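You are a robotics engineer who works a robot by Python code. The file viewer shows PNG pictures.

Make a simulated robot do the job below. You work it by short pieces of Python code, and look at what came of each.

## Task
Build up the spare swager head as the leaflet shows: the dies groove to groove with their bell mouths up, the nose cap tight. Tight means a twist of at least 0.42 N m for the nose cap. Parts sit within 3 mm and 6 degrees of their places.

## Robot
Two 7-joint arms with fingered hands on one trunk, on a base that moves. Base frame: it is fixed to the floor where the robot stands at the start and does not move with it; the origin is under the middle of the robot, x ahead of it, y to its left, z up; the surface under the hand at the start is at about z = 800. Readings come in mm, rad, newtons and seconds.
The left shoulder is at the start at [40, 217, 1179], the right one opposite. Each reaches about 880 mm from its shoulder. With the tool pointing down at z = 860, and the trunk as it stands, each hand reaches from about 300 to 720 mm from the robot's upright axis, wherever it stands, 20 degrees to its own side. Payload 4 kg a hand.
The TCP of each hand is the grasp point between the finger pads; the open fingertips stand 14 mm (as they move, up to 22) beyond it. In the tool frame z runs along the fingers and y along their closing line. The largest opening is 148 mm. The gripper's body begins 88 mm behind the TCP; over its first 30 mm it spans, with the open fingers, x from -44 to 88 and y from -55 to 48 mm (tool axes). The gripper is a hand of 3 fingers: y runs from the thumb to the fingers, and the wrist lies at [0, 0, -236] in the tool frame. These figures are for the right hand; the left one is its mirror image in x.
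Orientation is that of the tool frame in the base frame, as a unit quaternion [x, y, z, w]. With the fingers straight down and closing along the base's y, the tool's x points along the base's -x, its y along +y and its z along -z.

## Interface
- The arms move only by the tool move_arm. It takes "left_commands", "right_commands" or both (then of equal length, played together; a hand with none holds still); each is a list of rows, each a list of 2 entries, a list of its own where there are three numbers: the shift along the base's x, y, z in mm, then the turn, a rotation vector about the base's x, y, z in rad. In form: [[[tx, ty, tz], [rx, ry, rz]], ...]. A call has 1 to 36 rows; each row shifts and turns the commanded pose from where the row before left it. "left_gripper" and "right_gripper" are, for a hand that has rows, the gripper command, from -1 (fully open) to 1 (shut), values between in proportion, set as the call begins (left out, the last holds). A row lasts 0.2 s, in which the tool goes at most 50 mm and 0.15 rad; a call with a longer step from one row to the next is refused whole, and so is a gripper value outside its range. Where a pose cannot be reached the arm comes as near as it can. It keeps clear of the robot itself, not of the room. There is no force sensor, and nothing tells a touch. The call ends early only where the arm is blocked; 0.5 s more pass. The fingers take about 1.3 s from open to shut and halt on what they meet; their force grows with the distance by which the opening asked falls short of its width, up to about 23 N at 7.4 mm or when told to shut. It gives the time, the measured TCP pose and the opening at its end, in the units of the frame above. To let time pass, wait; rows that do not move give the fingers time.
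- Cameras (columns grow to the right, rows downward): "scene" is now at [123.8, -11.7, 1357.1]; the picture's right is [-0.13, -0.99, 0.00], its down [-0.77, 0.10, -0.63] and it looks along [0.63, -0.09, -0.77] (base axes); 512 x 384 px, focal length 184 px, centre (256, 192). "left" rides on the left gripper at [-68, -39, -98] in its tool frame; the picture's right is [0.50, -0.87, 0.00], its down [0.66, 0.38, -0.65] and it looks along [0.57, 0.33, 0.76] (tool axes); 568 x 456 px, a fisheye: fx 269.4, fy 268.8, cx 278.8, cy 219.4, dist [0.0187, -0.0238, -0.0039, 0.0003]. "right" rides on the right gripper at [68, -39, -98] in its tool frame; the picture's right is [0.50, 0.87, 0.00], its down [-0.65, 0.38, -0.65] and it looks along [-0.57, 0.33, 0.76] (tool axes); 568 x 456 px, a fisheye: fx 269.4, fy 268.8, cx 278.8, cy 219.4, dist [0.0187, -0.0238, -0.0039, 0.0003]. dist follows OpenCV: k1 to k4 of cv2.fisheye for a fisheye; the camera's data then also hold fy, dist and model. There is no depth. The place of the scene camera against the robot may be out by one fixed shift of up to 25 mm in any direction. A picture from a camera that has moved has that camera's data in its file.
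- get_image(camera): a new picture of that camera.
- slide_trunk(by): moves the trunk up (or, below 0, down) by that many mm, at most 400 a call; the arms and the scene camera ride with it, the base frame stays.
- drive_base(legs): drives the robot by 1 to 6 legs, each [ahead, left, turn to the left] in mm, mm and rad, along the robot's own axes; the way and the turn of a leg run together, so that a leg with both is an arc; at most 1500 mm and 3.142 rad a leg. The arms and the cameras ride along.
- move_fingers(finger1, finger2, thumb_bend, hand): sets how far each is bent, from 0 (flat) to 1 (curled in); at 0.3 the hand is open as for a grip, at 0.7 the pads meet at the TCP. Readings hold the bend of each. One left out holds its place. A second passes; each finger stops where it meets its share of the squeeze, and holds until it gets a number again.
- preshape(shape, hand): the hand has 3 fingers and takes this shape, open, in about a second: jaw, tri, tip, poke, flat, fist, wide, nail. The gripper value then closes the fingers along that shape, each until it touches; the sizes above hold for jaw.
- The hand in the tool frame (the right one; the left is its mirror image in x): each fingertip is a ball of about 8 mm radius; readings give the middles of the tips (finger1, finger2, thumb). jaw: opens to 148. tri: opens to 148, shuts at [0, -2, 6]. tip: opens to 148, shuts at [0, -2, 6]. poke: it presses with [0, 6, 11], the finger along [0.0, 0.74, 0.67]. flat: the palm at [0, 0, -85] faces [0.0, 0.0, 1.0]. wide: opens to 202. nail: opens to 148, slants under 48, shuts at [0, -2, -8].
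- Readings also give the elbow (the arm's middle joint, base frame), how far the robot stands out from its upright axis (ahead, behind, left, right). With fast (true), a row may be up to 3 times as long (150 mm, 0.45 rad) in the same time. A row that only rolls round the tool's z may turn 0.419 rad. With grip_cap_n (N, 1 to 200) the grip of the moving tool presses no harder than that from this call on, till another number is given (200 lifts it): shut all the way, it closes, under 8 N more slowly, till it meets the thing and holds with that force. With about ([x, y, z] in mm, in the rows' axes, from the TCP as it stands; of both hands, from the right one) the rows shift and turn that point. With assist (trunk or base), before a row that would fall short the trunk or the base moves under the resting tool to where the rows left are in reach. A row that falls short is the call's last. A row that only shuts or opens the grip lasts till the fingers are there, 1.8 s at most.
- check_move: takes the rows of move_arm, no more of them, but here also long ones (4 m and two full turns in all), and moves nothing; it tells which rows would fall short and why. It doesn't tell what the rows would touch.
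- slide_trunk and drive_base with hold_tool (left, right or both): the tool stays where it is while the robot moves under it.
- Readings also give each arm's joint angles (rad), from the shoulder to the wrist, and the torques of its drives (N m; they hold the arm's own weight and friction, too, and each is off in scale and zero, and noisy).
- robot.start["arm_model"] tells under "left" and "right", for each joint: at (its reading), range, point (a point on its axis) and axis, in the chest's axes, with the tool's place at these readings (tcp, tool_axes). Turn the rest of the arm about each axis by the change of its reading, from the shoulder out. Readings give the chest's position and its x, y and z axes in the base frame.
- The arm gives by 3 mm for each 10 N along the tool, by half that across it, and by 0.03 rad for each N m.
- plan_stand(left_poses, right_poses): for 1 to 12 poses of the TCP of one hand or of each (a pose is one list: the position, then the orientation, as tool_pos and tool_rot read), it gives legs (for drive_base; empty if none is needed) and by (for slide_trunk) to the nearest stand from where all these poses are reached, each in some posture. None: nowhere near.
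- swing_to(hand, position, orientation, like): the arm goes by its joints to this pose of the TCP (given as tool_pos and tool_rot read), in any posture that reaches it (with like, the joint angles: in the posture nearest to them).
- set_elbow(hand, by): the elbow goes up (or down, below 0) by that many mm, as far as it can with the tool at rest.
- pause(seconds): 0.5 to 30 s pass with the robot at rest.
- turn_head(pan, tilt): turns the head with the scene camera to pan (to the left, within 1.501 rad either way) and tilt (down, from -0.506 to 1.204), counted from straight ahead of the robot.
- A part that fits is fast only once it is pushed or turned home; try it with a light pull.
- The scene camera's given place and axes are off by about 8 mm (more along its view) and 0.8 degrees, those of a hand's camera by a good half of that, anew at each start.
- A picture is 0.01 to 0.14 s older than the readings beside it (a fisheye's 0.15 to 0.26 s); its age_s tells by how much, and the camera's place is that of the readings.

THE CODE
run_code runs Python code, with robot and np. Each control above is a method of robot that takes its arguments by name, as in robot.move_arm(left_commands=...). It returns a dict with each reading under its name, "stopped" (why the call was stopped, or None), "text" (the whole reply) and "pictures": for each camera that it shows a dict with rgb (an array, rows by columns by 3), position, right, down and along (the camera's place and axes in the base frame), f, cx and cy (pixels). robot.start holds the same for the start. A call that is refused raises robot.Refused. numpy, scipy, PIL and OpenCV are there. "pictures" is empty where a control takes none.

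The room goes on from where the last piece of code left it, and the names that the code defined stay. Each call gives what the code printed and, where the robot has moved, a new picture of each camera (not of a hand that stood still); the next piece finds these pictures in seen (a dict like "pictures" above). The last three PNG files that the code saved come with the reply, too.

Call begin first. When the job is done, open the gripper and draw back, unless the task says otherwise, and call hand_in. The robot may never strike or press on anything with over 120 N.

Request:
begin()

```text
The code runs in /workdir/runs/start0.
t: 0.0
left_tool_pos: [346.5, 292.2, 1069.6]
left_tool_rot: [0.001, 1.0, -0.001, 0.0]
left_gripper_width: 148.0
left_shape: jaw
left_bend: [0.3, 0.3, 0.3]
left_fingertips: [[-71.1, 40.8, 5.4], [71.1, 41.2, 6.7], [-0.7, -81.7, 6.4]]
left_joint angles: [1.677, 1.094, -1.194, 2.269, -2.149, 2.423, -1.258]
left_joint torques: [11.31, -0.93, 5.02, -1.55, 0.02, -0.06, -0.1]
left_elbow: [229.7, 527.4, 1211.7]
right_tool_pos: [381.4, -38.2, 1121.0]
right_tool_rot: [0.001, 1.0, 0.0, -0.001]
right_gripper_width: 147.9
right_shape: jaw
right_bend: [0.3, 0.3, 0.3]
right_fingertips: [[71.1, 40.9, 6.6], [-70.6, 40.4, 6.4], [-0.2, -81.9, 5.7]]
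right_joint angles: [1.84, 0.333, -1.29, 1.939, -2.019, 2.278, 2.433]
right_joint torques: [15.77, 0.53, 5.81, -1.98, 0.06, 0.06, 0.0]
right_elbow: [380.5, -309.9, 1280.7]
trunk travel left (down, up): [-350.0, 156.0]
robot x, y, heading: [-0.2, 1.0, 0.0]
stands out: [464.0, 276.0, 600.0, 371.0]
chest position: [4.3, 1.6, 1179.0]
chest axes: [[1.0, 0.0, -0.004], [0.0, 1.0, -0.0012], [0.004, 0.0012, 1.0]]
head pan, tilt: [-0.136, 0.88]
at 0 s; pictures: scene, right, left
```

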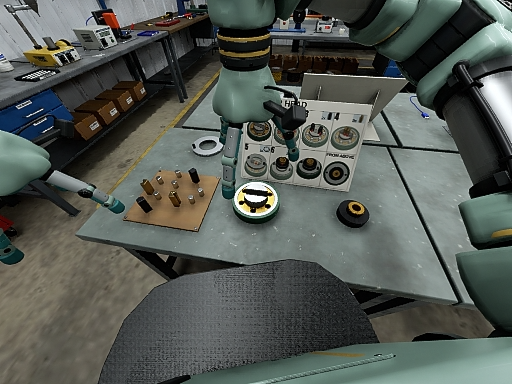

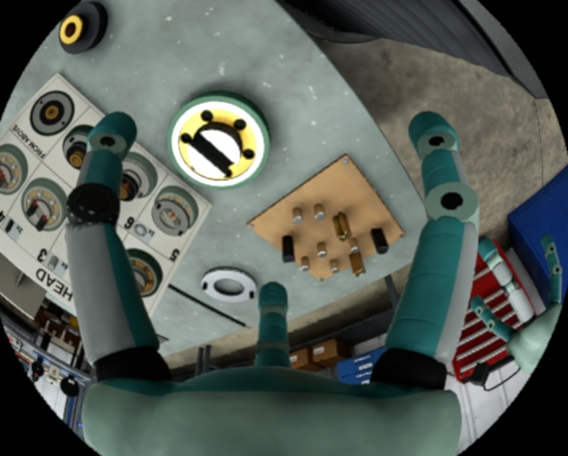

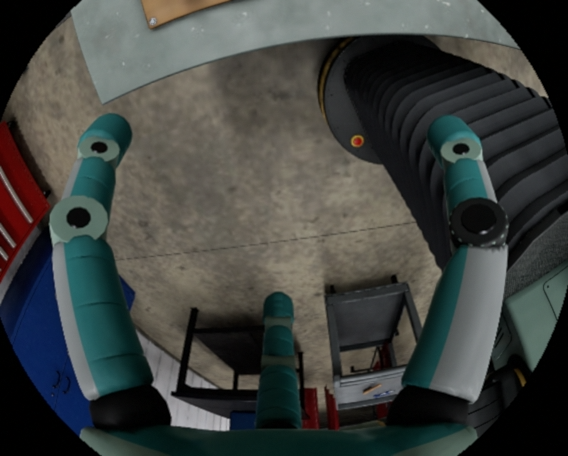

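```python
import numpy as np, cv2
from PIL import Image
from scipy.spatial.transform import Rotation as Rot
s=robot.start
print(s.keys())
for k,v in s['pictures'].items():
    print(k,{a:(b if a!='rgb' else b.shape) for a,b in v.items()})
print(s['arm_model'])
def save(img,name,scale=1,crop=None):
    a=img
    if crop is not None:
        x0,y0,x1,y1=crop; a=a[max(0,y0):y1,max(0,x0):x1]
    a=cv2.resize(a,None,fx=scale,fy=scale,interpolation=cv2.INTER_CUBIC)
    Image.fromarray(a).save(name)
save(s['pictures']['scene']['rgb'],'a.png',4,(110,60,410,250))
save(s['pictures']['right']['rgb'],'b.png',3,(0,0,420,330))
```

```text
dict_keys(['stopped', 'text', 't', 'left_tool_pos', 'left_tool_rot', 'left_gripper_width', 'left_shape', 'left_bend', 'left_fingertips', 'left_joint angles', 'left_joint torques', 'left_elbow', 'right_tool_pos', 'right_tool_rot', 'right_gripper_width', 'right_shape', 'right_bend', 'right_fingertips', 'right_joint angles', 'right_joint torques', 'right_elbow', 'trunk travel left (down, up)', 'robot x, y, heading', 'stands out', 'chest position', 'chest axes', 'head pan, tilt', 'pictures', 'arm_model'])
scene {'position': array([ 123.8,  -11.7, 1357.1]), 'right': array([-0.1349, -0.9909,  0.0018]), 'down': array([-0.766 ,  0.1032, -0.6346]), 'along': array([ 0.6286, -0.087 , -0.7729]), 'f': 184.0, 'cx': 256.0, 'cy': 192.0, 'age_s': 0.037, 'rgb': (384, 512, 3)}
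right {'position': array([ 311. ,  -78.5, 1218.2]), 'right': array([-5.005e-01,  8.657e-01,  4.000e-04]), 'down': array([0.6569, 0.3796, 0.6514]), 'along': array([ 0.5638,  0.3263, -0.7588]), 'f': 269.4, 'cx': 278.8, 'cy': 219.4, 'fy': 268.8, 'dist': array([ 0.0187, -0.0238, -0.0039,  0.0003]), 'model': 'fisheye', 'age_s': 0.234, 'rgb': (456, 568, 3)}
left {'position': array([ 413.5,  253.4, 1166.2]), 'right': array([-5.012e-01, -8.654e-01,  1.000e-04]), 'down': array([-0.6543,  0.3791,  0.6544]), 'along': array([-0.5664,  0.3279, -0.7561]), 'f': 269.4, 'cx': 278.8, 'cy': 219.4, 'fy': 268.8, 'dist': array([ 0.0187, -0.0238, -0.0039,  0.0003]), 'model': 'fisheye', 'age_s': 0.192, 'rgb': (456, 568, 3)}
{'left': {'at': [1.67674, 1.09467, -1.19468, 2.2691, -2.14833, 2.42322, -1.25768], 'range': [[-1.15192, 2.96706], [-0.40143, 2.56563], [-2.56563, 2.56563], [0.03491, 2.51327], [-2.86234, 2.86234], [-2.86234, 2.86234], [-3.00197, 3.00197]], 'point': [[35.3, 145.0, 1.1], [35.3, 215.1, 1.2], [85.2, 312.5, 6.9], [225.1, 526.9, 33.7], [277.9, 459.3, 71.7], [335.6, 289.6, 131.4], [336.0, 289.6, 76.4]], 'axis': [[0.0, -1.0, -0.0012], [-0.1097, -0.0012, 0.994], [-0.4555, -0.8887, -0.0514], [0.4266, -0.1673, -0.8889], [-0.3057, 0.8983, -0.3157], [0.263, 0.8232, 0.5032], [-0.0078, -0.0012, 1.0]], 'slides': [False, False, False, False, False, False, False], 'tcp': [337.5, 289.9, -104.3], 'tool_axes': [[-1.0, 0.0001, -0.0078], [0.0001, 1.0, 0.0012], [0.0078, 0.0012, -1.0]]}, 'right': {'at': [1.83993, 0.33301, -1.28962, 1.93924, -2.01917, 2.27765, 2.43281], 'range': [[-1.15192, 2.96706], [-0.40143, 2.56563], [-2.56563, 2.56563], [0.03491, 2.51327], [-2.86234, 2.86234], [-2.86234, 2.86234], [-3.00197, 3.00197]], 'point': [[35.3, -147.9, 0.8], [35.3, -218.0, 0.7], [135.0, -253.9, 28.6], [374.5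, -310.2, 104.3], [392.2, -223.9, 136.4], [370.4, -41.7, 181.3], [370.7, -41.6, 126.3]], 'axis': [[0.0, -1.0, -0.0012], [0.2698, 0.0012, -0.9629], [0.91, -0.3272, 0.2546], [-0.3466, -0.2633, 0.9003], [-0.1154, 0.9645, 0.2377], [-0.6541, 0.5644, -0.5036], [0.0067, 0.0016, -1.0]], 'slides': [False, False, False, False, False, False, False], 'tcp': [372.0, -41.3, -54.4], 'tool_axes': [[-1.0, 0.0, -0.0067], [-0.0001, 1.0, 0.0016], [0.0067, 0.0016, -1.0]]}}
at 0 s; pictures: a.png, b.png
```

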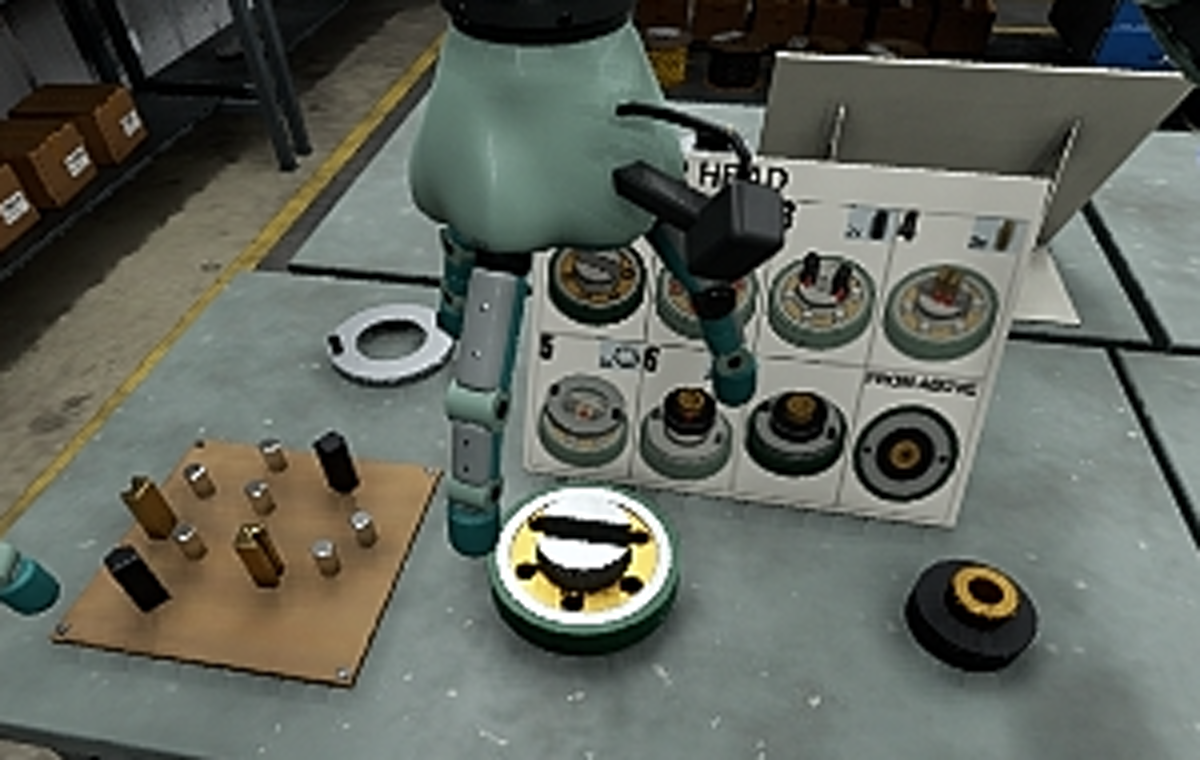

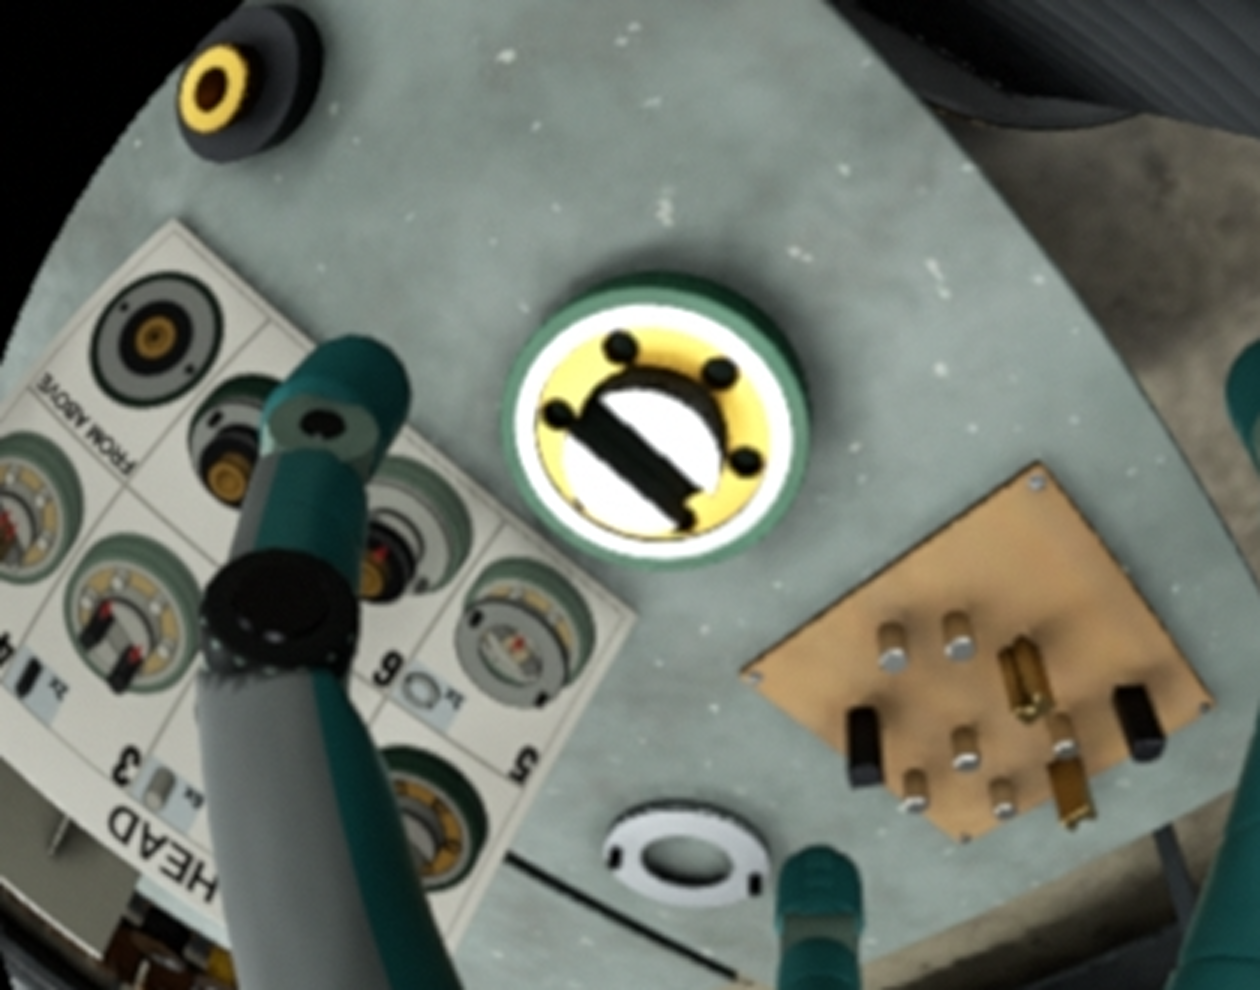

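```python
def ray(pic,u,v):
    if pic.get('model')=='fisheye':
        K=np.array([[pic['f'],0,pic['cx']],[0,pic['fy'],pic['cy']],[0,0,1.]])
        x=(u-pic['cx'])/pic['f']; y=(v-pic['cy'])/pic['fy']
        td=np.hypot(x,y); k=pic['dist']; th=td
        for _ in range(20):
            f=th*(1+k[0]*th**2+k[1]*th**4+k[2]*th**6+k[3]*th**8)-td
            df=1+3*k[0]*th**2+5*k[1]*th**4+7*k[2]*th**6+9*k[3]*th**8
            th-=f/df
        s=np.sin(th)/td if td>1e-9 else 1
        d=np.array([x*s,y*s,np.cos(th)])
    else:
        d=np.array([(u-pic['cx'])/pic['f'],(v-pic['cy'])/pic['f'],1.]); d/=np.linalg.norm(d)
    w=d[0]*pic['right']+d[1]*pic['down']+d[2]*pic['along']
    return np.array(pic['position'],float),w/np.linalg.norm(w)
def onz(pic,u,v,z):
    o,d=ray(pic,u,v); return o+d*(z-o[2])/d[2]
def proj(pic,P):
    P=np.asarray(P,float); q=P-pic['position']
    x=q@pic['right']; y=q@pic['down']; z=q@pic['along']
    if pic.get('model')=='fisheye':
        r=np.hypot(x,y); th=np.arctan2(r,z); k=pic['dist']
        td=th*(1+k[0]*th**2+k[1]*th**4+k[2]*th**6+k[3]*th**8)
        s=td/np.maximum(r,1e-9)
        return np.stack([pic['cx']+pic['f']*x*s,pic['cy']+pic['fy']*y*s],-1)
    return np.stack([pic['cx']+pic['f']*x/z,pic['cy']+pic['f']*y/z],-1)
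def tri(obs):
    A=np.zeros((3,3));b=np.zeros(3);R=[]
    for pic,u,v in obs:
        o,d=ray(pic,u,v); M=np.eye(3)-np.outer(d,d); A+=M;b+=M@o;R.append((o,M))
    p=np.linalg.solve(A,b)
    return p,[round(float(np.linalg.norm(M@(p-o))),2) for o,M in R]
np.set_printoptions(precision=2,suppress=True,linewidth=150)
S0=s['pictures']['scene'];R0=s['pictures']['right']
def sc(x,y): return (110+(x+.5)/4-.5,60+(y+.5)/4-.5)
def rc(x,y): return ((x+.5)/3-.5,(y+.5)/3-.5)
for n,a,b in [('cap top',(987,592),(212,88)),('board corner near R',(343,675),(1036,483)),('board far R',(432,474),(755,678)),('board near L',(62,629),(1204,708)),('board far L',(200,444),(965,836)),('leaflet BR',(953,526),(175,220)),('leaflet BL',(524,470),(636,615)),('ring',(388,343),(688,857)),('body',(583,555),(654,432))]:
    print(n,tri([(S0,*sc(*a)),(R0,*rc(*b))]))
for n,a in [('leaf TR',(1048,180)),('back TR',(1188,75)),('back TL',(777,55))]:
    for z in (900,950,1000): print(n,z,onz(S0,*sc(*a),z))
```

```text
cap top (array([ 407.29, -367.77,  875.48]), [3.94, 3.94])
board corner near R (array([455.26, 151.16, 777.22]), [5.92, 5.92])
board far R (array([707.15,  77.69, 758.12]), [5.31, 5.31])
board near L (array([548.48, 421.67, 760.23]), [5.7, 5.7])
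board far L (array([804.97, 351.92, 745.26]), [5.21, 5.21])
leaflet BR (array([ 494.94, -392.72,  848.44]), [3.42, 3.42])
leaflet BL (array([682.06, -26.33, 775.44]), [6.97, 6.97])
ring (array([1064.69,  155.89,  680.84]), [4.24, 4.24])
body (array([503.63, -68.65, 850.83]), [6.88, 6.88])
leaf TR 900 [1005.68 -748.9   900.  ]
leaf TR 950 [ 909.21 -668.26  950.  ]
leaf TR 1000 [ 812.75 -587.62 1000.  ]
back TR 900 [ 1317.54 -1170.15   900.  ]
back TR 950 [ 1186.96 -1043.43   950.  ]
back TR 1000 [1056.38 -916.71 1000.  ]
back TL 900 [1491.86 -529.26  900.  ]
back TL 950 [1342.22 -472.64  950.  ]
back TL 1000 [1192.57 -416.03 1000.  ]
at 0 s; pictures: none, as the robot has not moved
```

```python
for n,a,b,z in [('cap top',(987,592),(212,88),835),('board corner near R',(343,675),(1036,483),803),('board far R',(432,474),(755,678),803),('board near L',(62,629),(1204,708),803),('board far L',(200,444),(965,836),803),('leaflet BR',(953,526),(175,220),803),('leaflet BL',(524,470),(636,615),803),('ring',(388,343),(688,857),808),('body',(583,555),(654,432),835)]:
    print(n,onz(S0,*sc(*a),z),onz(R0,*rc(*b),z))
for u,v in [(76,236),(460,305),(175,129)]: print(onz(S0,u,v,800))
```

```text
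cap top [ 433.57 -402.92  835.  ] [ 417.05 -396.32  835.  ]
board corner near R [445.32 148.49 803.  ] [442.85 132.61 803.  ]
board far R [669.56  73.76 803.  ] [662.98  59.2  803.  ]
board near L [523.92 395.36 803.  ] [521.35 369.07 803.  ]
board far L [747.64 320.72 803.  ] [738.28 295.28 803.  ]
leaflet BR [ 530.83 -431.26  803.  ] [ 515.37 -426.49  803.  ]
leaflet BL [662.58 -21.33 803.  ] [652.61 -34.24 803.  ]
ring [893.7  125.22 808.  ] [880.8   99.15 808.  ]
body [519.55 -64.28 835.  ] [508.22 -74.62 835.  ]
[471.02 533.75 800.  ]
[ 127.93 -550.37  800.  ]
[1075.23  302.57  800.  ]
at 0 s; pictures: none, as the robot has not moved
```

```python
state={'r':s}
def upd(r):
    state['r']=r; return r
def pose(h):
    r=state['r']; return np.array(r[h+'_tool_pos'],float),Rot.from_quat(r[h+'_tool_rot'])
RD=Rot.from_quat([0,1,0,0])
def down(yaw_deg): return Rot.from_euler('z',yaw_deg,degrees=True)*RD
cmd={h:pose(h) for h in ('left','right')}
def rows_to(p0,R0,p1,R1,step=40,rstep=0.13):
    dp=np.asarray(p1,float)-p0; rv=(R1*R0.inv()).as_rotvec()
    n=int(max(1,np.ceil(np.linalg.norm(dp)/step),np.ceil(np.linalg.norm(rv)/rstep)))
    return [[(dp/n).tolist(),(rv/n).tolist()] for _ in range(n)]
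def show(h):
    r=state['r'];p,R=pose(h)
    print(h,'t',r['t'],'pos',p,'cmd-err',p-cmd[h][0],'rot-err deg',np.degrees((R*cmd[h][1].inv()).as_rotvec()),'w',r[h+'_gripper_width'],'stopped',r['stopped'])
def goto(h,p=None,R=None,step=40,rstep=0.13,grip=None,quiet=False,**kw):
    p0,R0=cmd[h]
    p=p0 if p is None else np.asarray(p,float); R=R0 if R is None else R
    rows=rows_to(p0,R0,p,R,step,rstep)
    while rows:
        a={h+'_commands':rows[:36]}; rows=rows[36:]
        if grip is not None: a[h+'_gripper']=grip
        r=upd(robot.move_arm(**a,**kw))
        if r['stopped']: break
    cmd[h]=(p,R)
    if r['stopped']:
        print('STOPPED',r['stopped']); show(h); cmd[h]=pose(h)
    elif not quiet: show(h)
    return r
def check(h,p,R):
    r=robot.check_move(**{h+'_commands':rows_to(*cmd[h],p,R,100,0.3)}); print(r['text']); return r
# leaflet plane
BL=np.array([658,-28,800.]);BR=np.array([523,-429,800.]);e=(BR-BL)/np.linalg.norm(BR-BL)
o,d=ray(S0,*sc(1048,180)); t=((BR-o)@e)/(d@e); TR=o+t*d; print(TR,TR-BR)
CAM={'right':np.array([68,-39,-98.]),'left':np.array([-68,-39,-98.])}
for h in CAM:
    p,R=pose(h);pc=s['pictures'][h]
    print(h,R.inv().apply(pc['position']-p),R.inv().apply(np.array([pc['right'],pc['down'],pc['along']])))
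```

```text
[ 690.42 -485.36 1063.41] [167.42 -56.36 263.41]
right [ 70.51 -40.44 -97.06] [[ 0.5   0.86  0.  ]
 [-0.65  0.38 -0.65]
 [-0.56  0.33  0.76]]
left [-67.08 -38.86 -96.52] [[ 0.5  -0.87  0.  ]
 [ 0.66  0.38 -0.66]
 [ 0.57  0.33  0.76]]
at 0 s; pictures: none, as the robot has not moved
```

```python
fw=np.array([-e[1],e[0],0]); print(fw,e)
Rl=Rot.from_rotvec(e*np.radians(32))*down(-49)
print('tool z',Rl.apply([0,0,1]),'cam along',Rl.apply([-.57,.33,.76]))
Lc=np.array([675,-257,932.]);nrm=np.array([-0.786,0.265,0.557])
pl=Lc+290*nrm-Rl.apply(CAM['right']); print(pl)
check('right',pl,Rl)
```

```text
[ 0.95 -0.32  0.  ] [-0.32 -0.95  0.  ]
tool z [ 0.5  -0.17 -0.85] cam along [ 0.91 -0.31 -0.3 ]
[ 559.04 -218.65 1051.96]
every row is in reach
right fingertips at the last pose, as now bent (base frame): [[550.0, -143.0, 1026.0], [626.0, -244.0, 1091.0], [505.0, -277.0, 1025.0]]
at 0 s; pictures: scene
```

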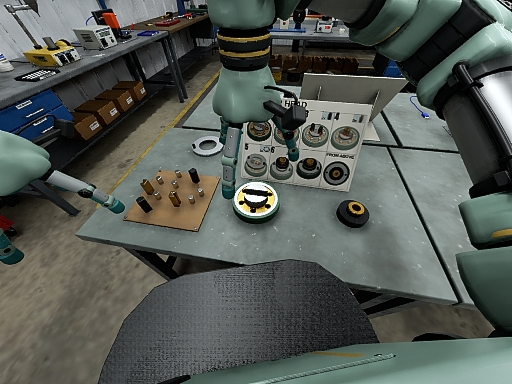

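```python
r=goto('right',pl,Rl)
print(r['pictures'].keys())
r=robot.get_image(camera='right'); print(r.keys())
P1=r['pictures']['right']
save(np.ascontiguousarray(P1['rgb'][::-1,::-1]),'a.png',2.5)
```

```text
right t 3.2 pos [ 557.3 -219.5 1053.9] cmd-err [-1.74 -0.85  1.94] rot-err deg [-0.22 -0.02  0.13] w 147.9 stopped None
dict_keys([])
dict_keys(['stopped', 'text', 'taken', 'pictures'])
at 3 s; pictures: scene, right, a.png
```

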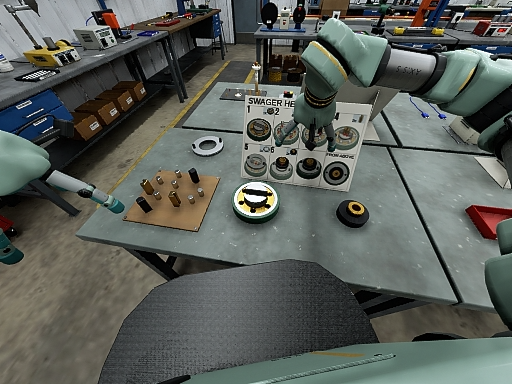

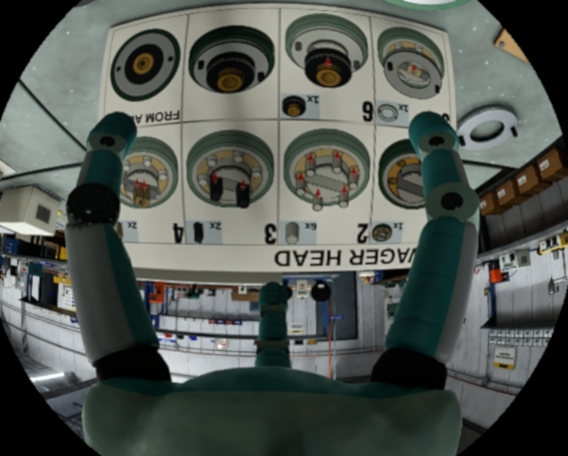

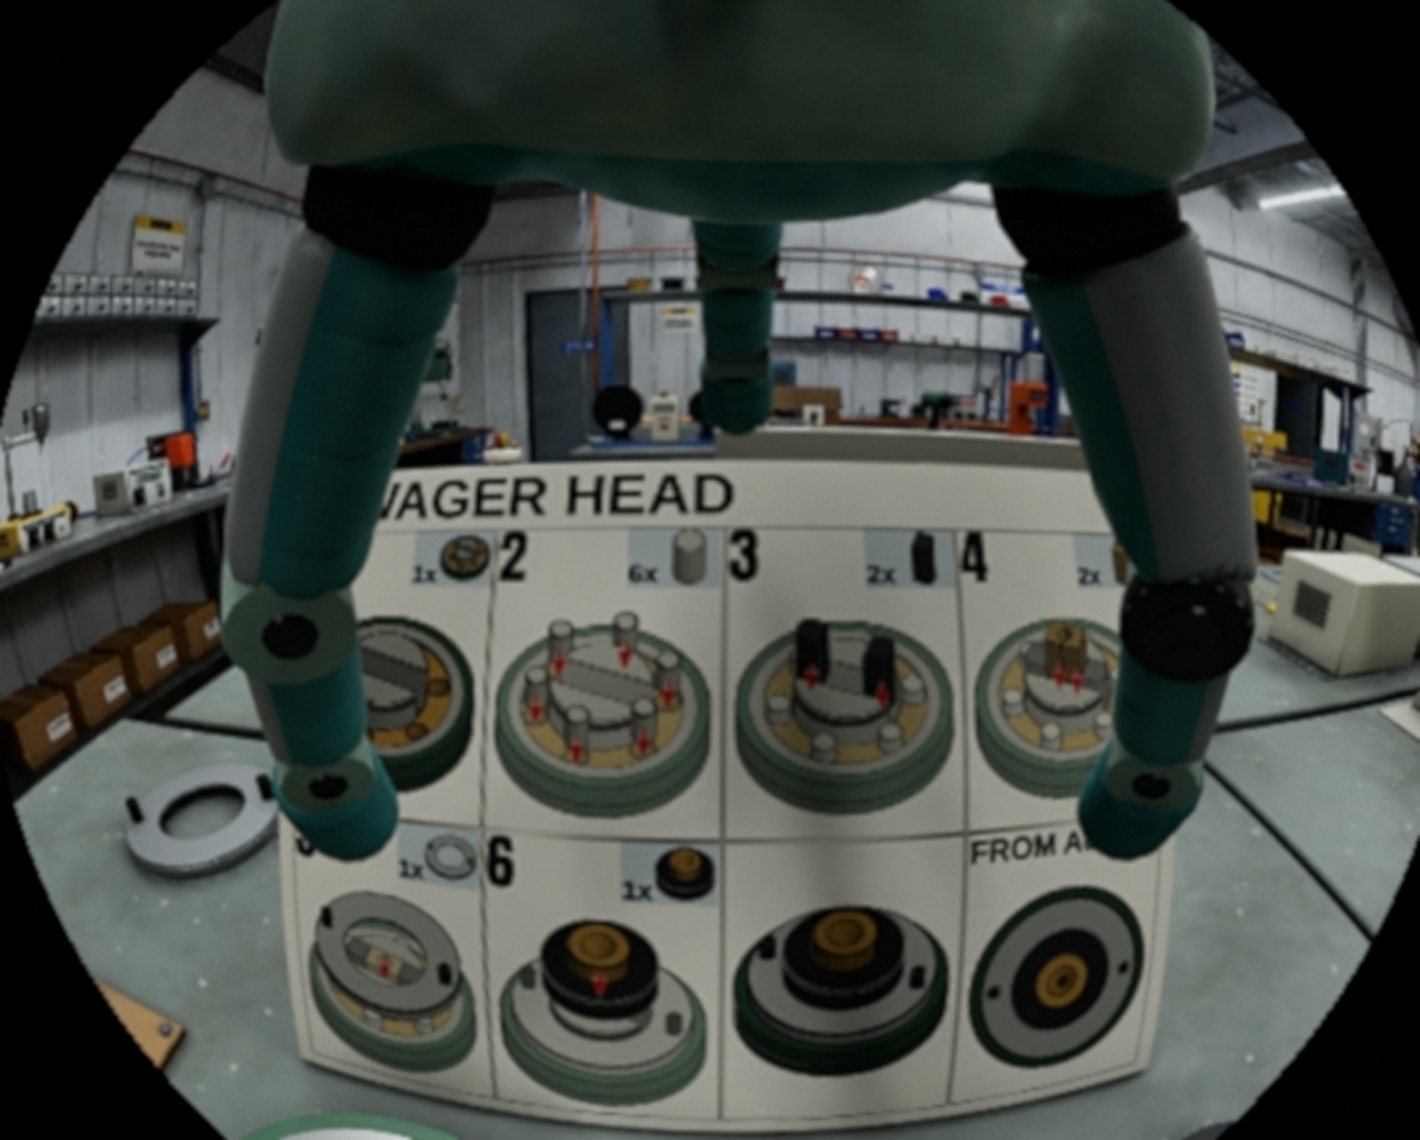

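```python
def pic(c): return robot.get_image(camera=c)['pictures'][c]
def fl(x,y): return (567-((x+.5)/2.5-.5),455-((y+.5)/2.5-.5))
print(tri([(P1,*fl(1148,1067)),(R0,*rc(175,220))]),tri([(P1,*fl(300,1060)),(R0,*rc(636,615))]))
print(tri([(P1,*fl(1062,979)),(R0,*rc(155,337))]),tri([(P1,*fl(745,555)),(R0,*rc(125,766))]),tri([(P1,*fl(166,1030)),(R0,*rc(755,678))]))
print(tri([(P1,*fl(203,815)),(R0,*rc(688,857))]))
def planeview(pic,c,ex,ey,w,h,ppm):
    # ex: image right, ey: image down
    xs=(np.arange(int(w*ppm))-w*ppm/2)/ppm; ys=(np.arange(int(h*ppm))-h*ppm/2)/ppm
    X,Y=np.meshgrid(xs,ys)
    P=np.asarray(c,float)+X[...,None]*np.asarray(ex)+Y[...,None]*np.asarray(ey)
    uv=proj(pic,P).astype(np.float32)
    return cv2.remap(pic['rgb'],uv[...,0],uv[...,1],cv2.INTER_CUBIC)
upv=(TR-BR)/np.linalg.norm(TR-BR)
Image.fromarray(planeview(P1,Lc,e,-upv,480,360,2.5)).save('a.png')
```

```text
(array([ 505.99, -411.07,  822.55]), [0.75, 0.75]) (array([646.81, -35.06, 809.16]), [0.58, 0.58])
(array([ 557.09, -375.68,  866.79]), [0.18, 0.18]) (array([ 711.96, -284.73, 1021.31]), [0.4, 0.4]) (array([661.11,  58.44, 805.48]), [0.18, 0.18])
(array([890.2 , 101.8 , 802.19]), [0.79, 0.79])
at 3 s; pictures: a.png
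```

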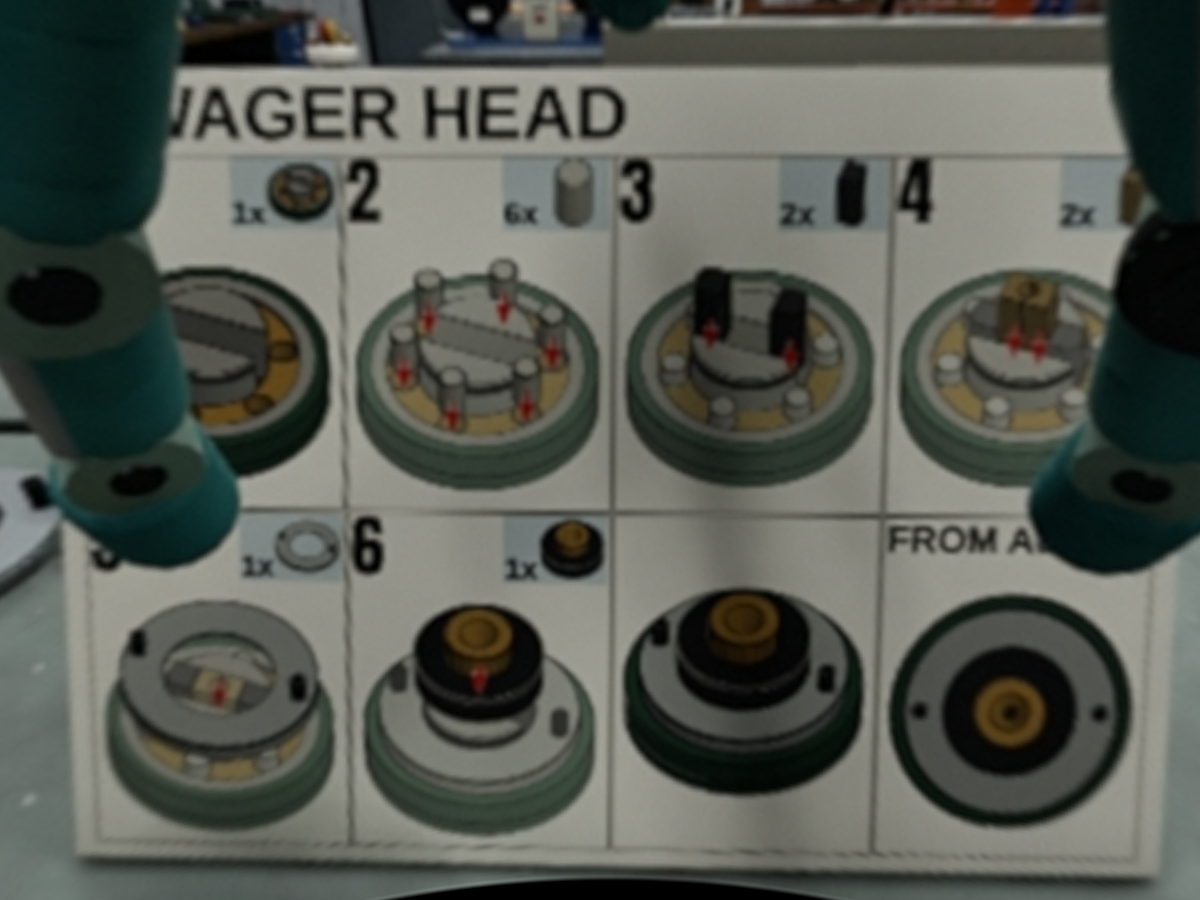

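```python
Lc2=Lc+18*nrm
r=goto('right',pl-65*nrm+105*e+30*upv,Rl)
robot.pause(seconds=0.5)
P2=pic('right')
Image.fromarray(planeview(P2,Lc2+105*e+55*upv,e,-upv,230,150,6)).save('a.png')
r=goto('right',pl-65*nrm-105*e+30*upv,Rl)
robot.pause(seconds=0.5)
P3=pic('right')
Image.fromarray(planeview(P3,Lc2-105*e+55*upv,e,-upv,230,150,6)).save('b.png')
Image.fromarray(planeview(P3,Lc2-105*e-75*upv,e,-upv,230,150,6)).save('c.png')
```

```text
right t 4.7 pos [ 592.7 -339.5 1039.6] cmd-err [ 0.24  1.22 -1.07] rot-err deg [-0.11  0.06  0.31] w 147.9 stopped None
right t 7.0 pos [ 658.7 -141.5 1040.5] cmd-err [-0.76  0.2  -0.17] rot-err deg [-0.27  0.13  0.1 ] w 147.9 stopped None
at 7 s; pictures: scene, right, a.png, b.png, c.png
```

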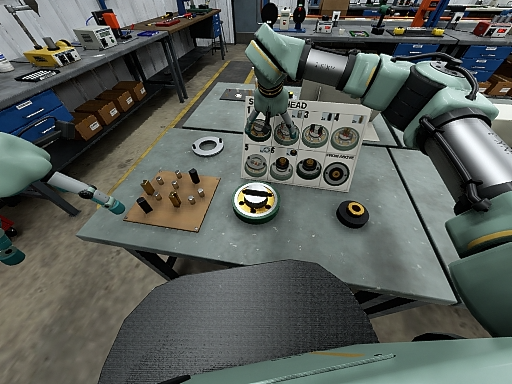

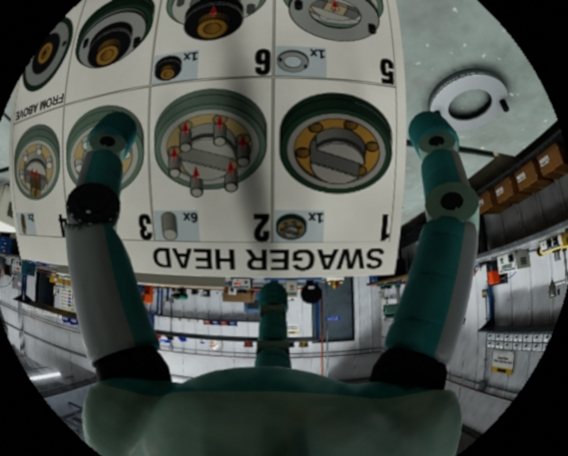

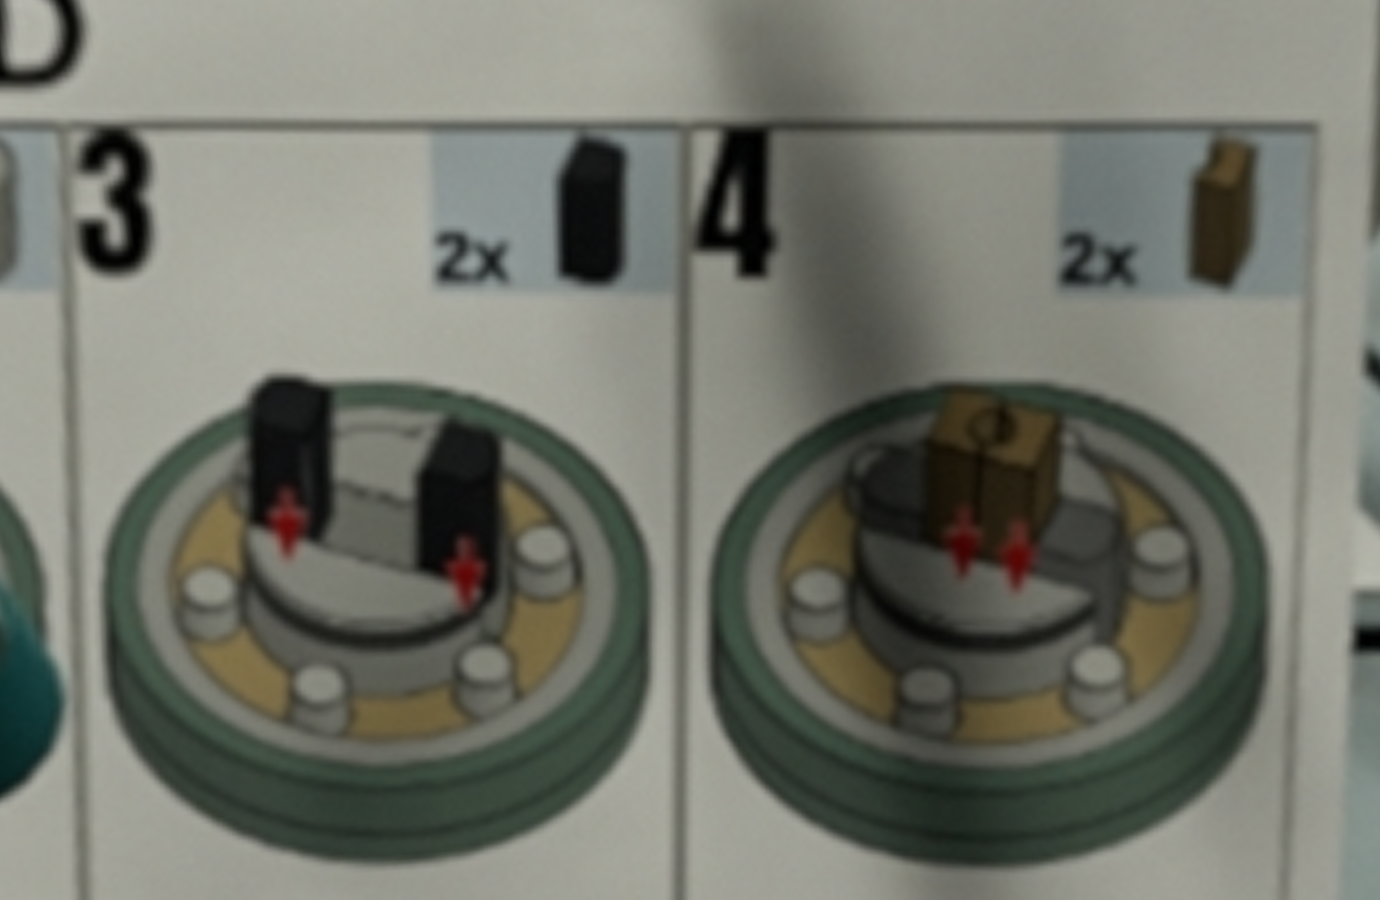

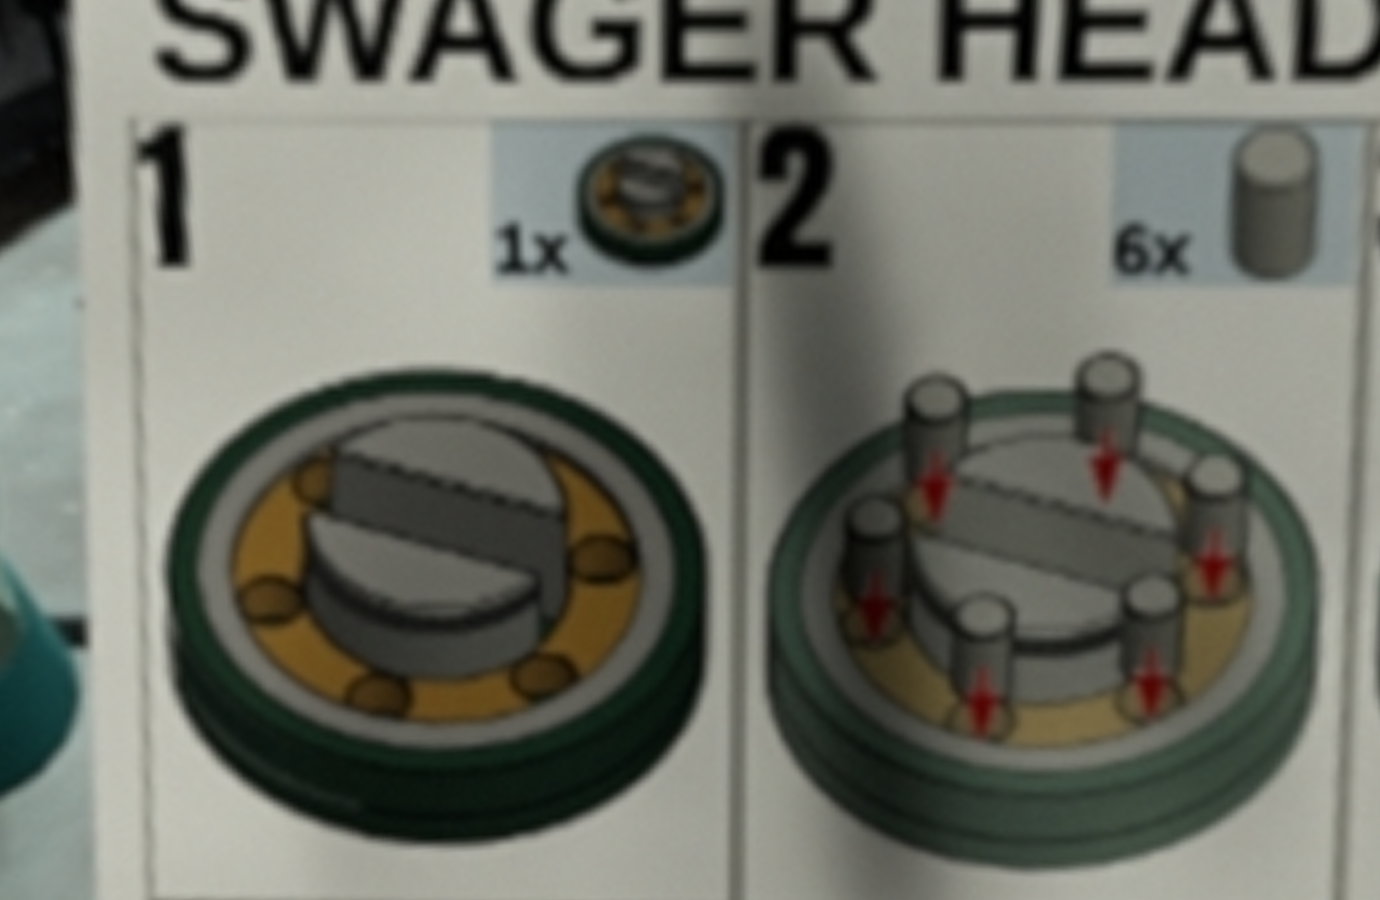

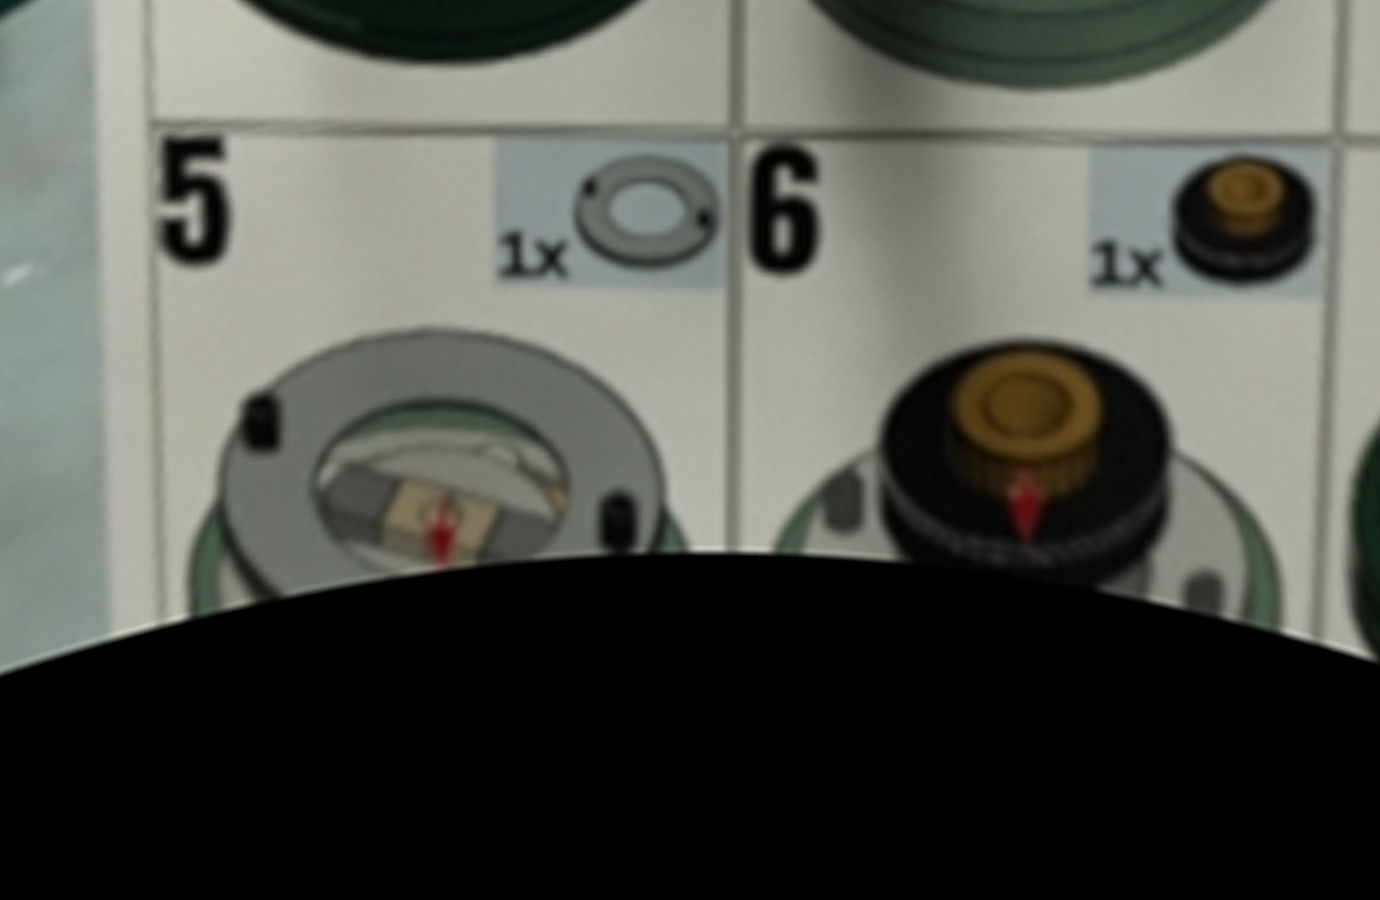

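```python
views=[]
def snap(c,tag=''):
    r=upd(robot.pause(seconds=0.5))
    P=pic(c); P=dict(P); P['cam']=c; P['tag']=tag
    if c!='scene':
        p,R=pose(c); P['tp']=p; P['tR']=R
        P['cit']=R.inv().apply(P['position']-p)
    P['base']=r['robot x, y, heading']
    views.append(P); return P
goto('right',pl,Rl)
goto('right',[490,-85,1020],down(-49))
A1=snap('right'); print(A1['cit'],A1['tR'].inv().apply(np.array([A1['right'],A1['down'],A1['along']]))*100)
goto('right',[510,-75,930],down(-49))
A2=snap('right'); print(A2['cit'],A2['tR'].inv().apply(np.array([A2['right'],A2['down'],A2['along']]))*100)
save(A1['rgb'],'a.png',2)
save(A2['rgb'],'b.png',2.5)
print(state['r']['text'])
```

```text
right t 8.9 pos [ 559.4 -220.1 1053.1] cmd-err [ 0.36 -1.45  1.14] rot-err deg [-0.22 -0.02  0.13] w 147.9 stopped None
right t 10.5 pos [ 484.8  -86.4 1021.2] cmd-err [-5.2 -1.4  1.2] rot-err deg [-0.15 -0.06  0.07] w 147.9 stopped None
[ 69.39 -39.68 -96.54] [[ 50.08  86.56  -0.19]
 [-65.62  37.83 -65.28]
 [-56.44  32.82  75.75]]
right t 12.1 pos [507.8 -75.6 931.9] cmd-err [-2.2 -0.6  1.9] rot-err deg [-0.15 -0.06  0.07] w 147.9 stopped None
[ 69.11 -41.78 -96.64] [[ 50.2   86.48   0.04]
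 [-65.49  38.05 -65.3 ]
 [-56.48  32.76  75.74]]
t: 12.6
left_tool_pos: [346.3, 292.6, 1069.5]
left_tool_rot: [0.001, 1.0, -0.001, -0.001]
left_gripper_width: 148.0
left_shape: jaw
left_bend: [0.3, 0.3, 0.3]
left_fingertips: [[-71.1, 40.8, 5.4], [71.1, 41.2, 6.7], [-0.7, -81.7, 6.4]]
left_joint angles: [1.663, 1.098, -1.187, 2.272, -2.154, 2.423, -1.258]
left_joint torques: [11.15, -1.01, 5.14, -1.48, 0.04, -0.05, -0.07]
left_elbow: [228.8, 530.0, 1208.8]
right_tool_pos: [507.9, -75.5, 931.6]
right_tool_rot: [0.414, 0.91, -0.001, 0.001]
right_gripper_width: 147.9
right_shape: jaw
right_bend: [0.3, 0.3, 0.3]
right_fingertips: [[71.1, 40.9, 6.6], [-70.6, 40.4, 6.4], [-0.2, -81.9, 5.7]]
right_joint angles: [1.417, 0.389, -1.381, 1.658, -2.436, 2.121, 2.941]
right_joint torques: [18.69, 0.48, 7.2, 0.67, -0.02, 0.08, -0.05]
right_elbow: [383.3, -329.6, 1132.1]
trunk travel left (down, up): [-350.0, 156.0]
robot x, y, heading: [-0.2, 1.0, 0.0]
stands out: [596.0, 276.0, 601.0, 394.0]
chest position: [5.6, 1.4, 1181.3]
chest axes: [[1.0, 0.0, -0.0044], [0.0, 1.0, -0.0011], [0.0044, 0.0011, 1.0]]
head pan, tilt: [-0.136, 0.88]
at 13 s; pictures: scene, right, a.png, b.png
```

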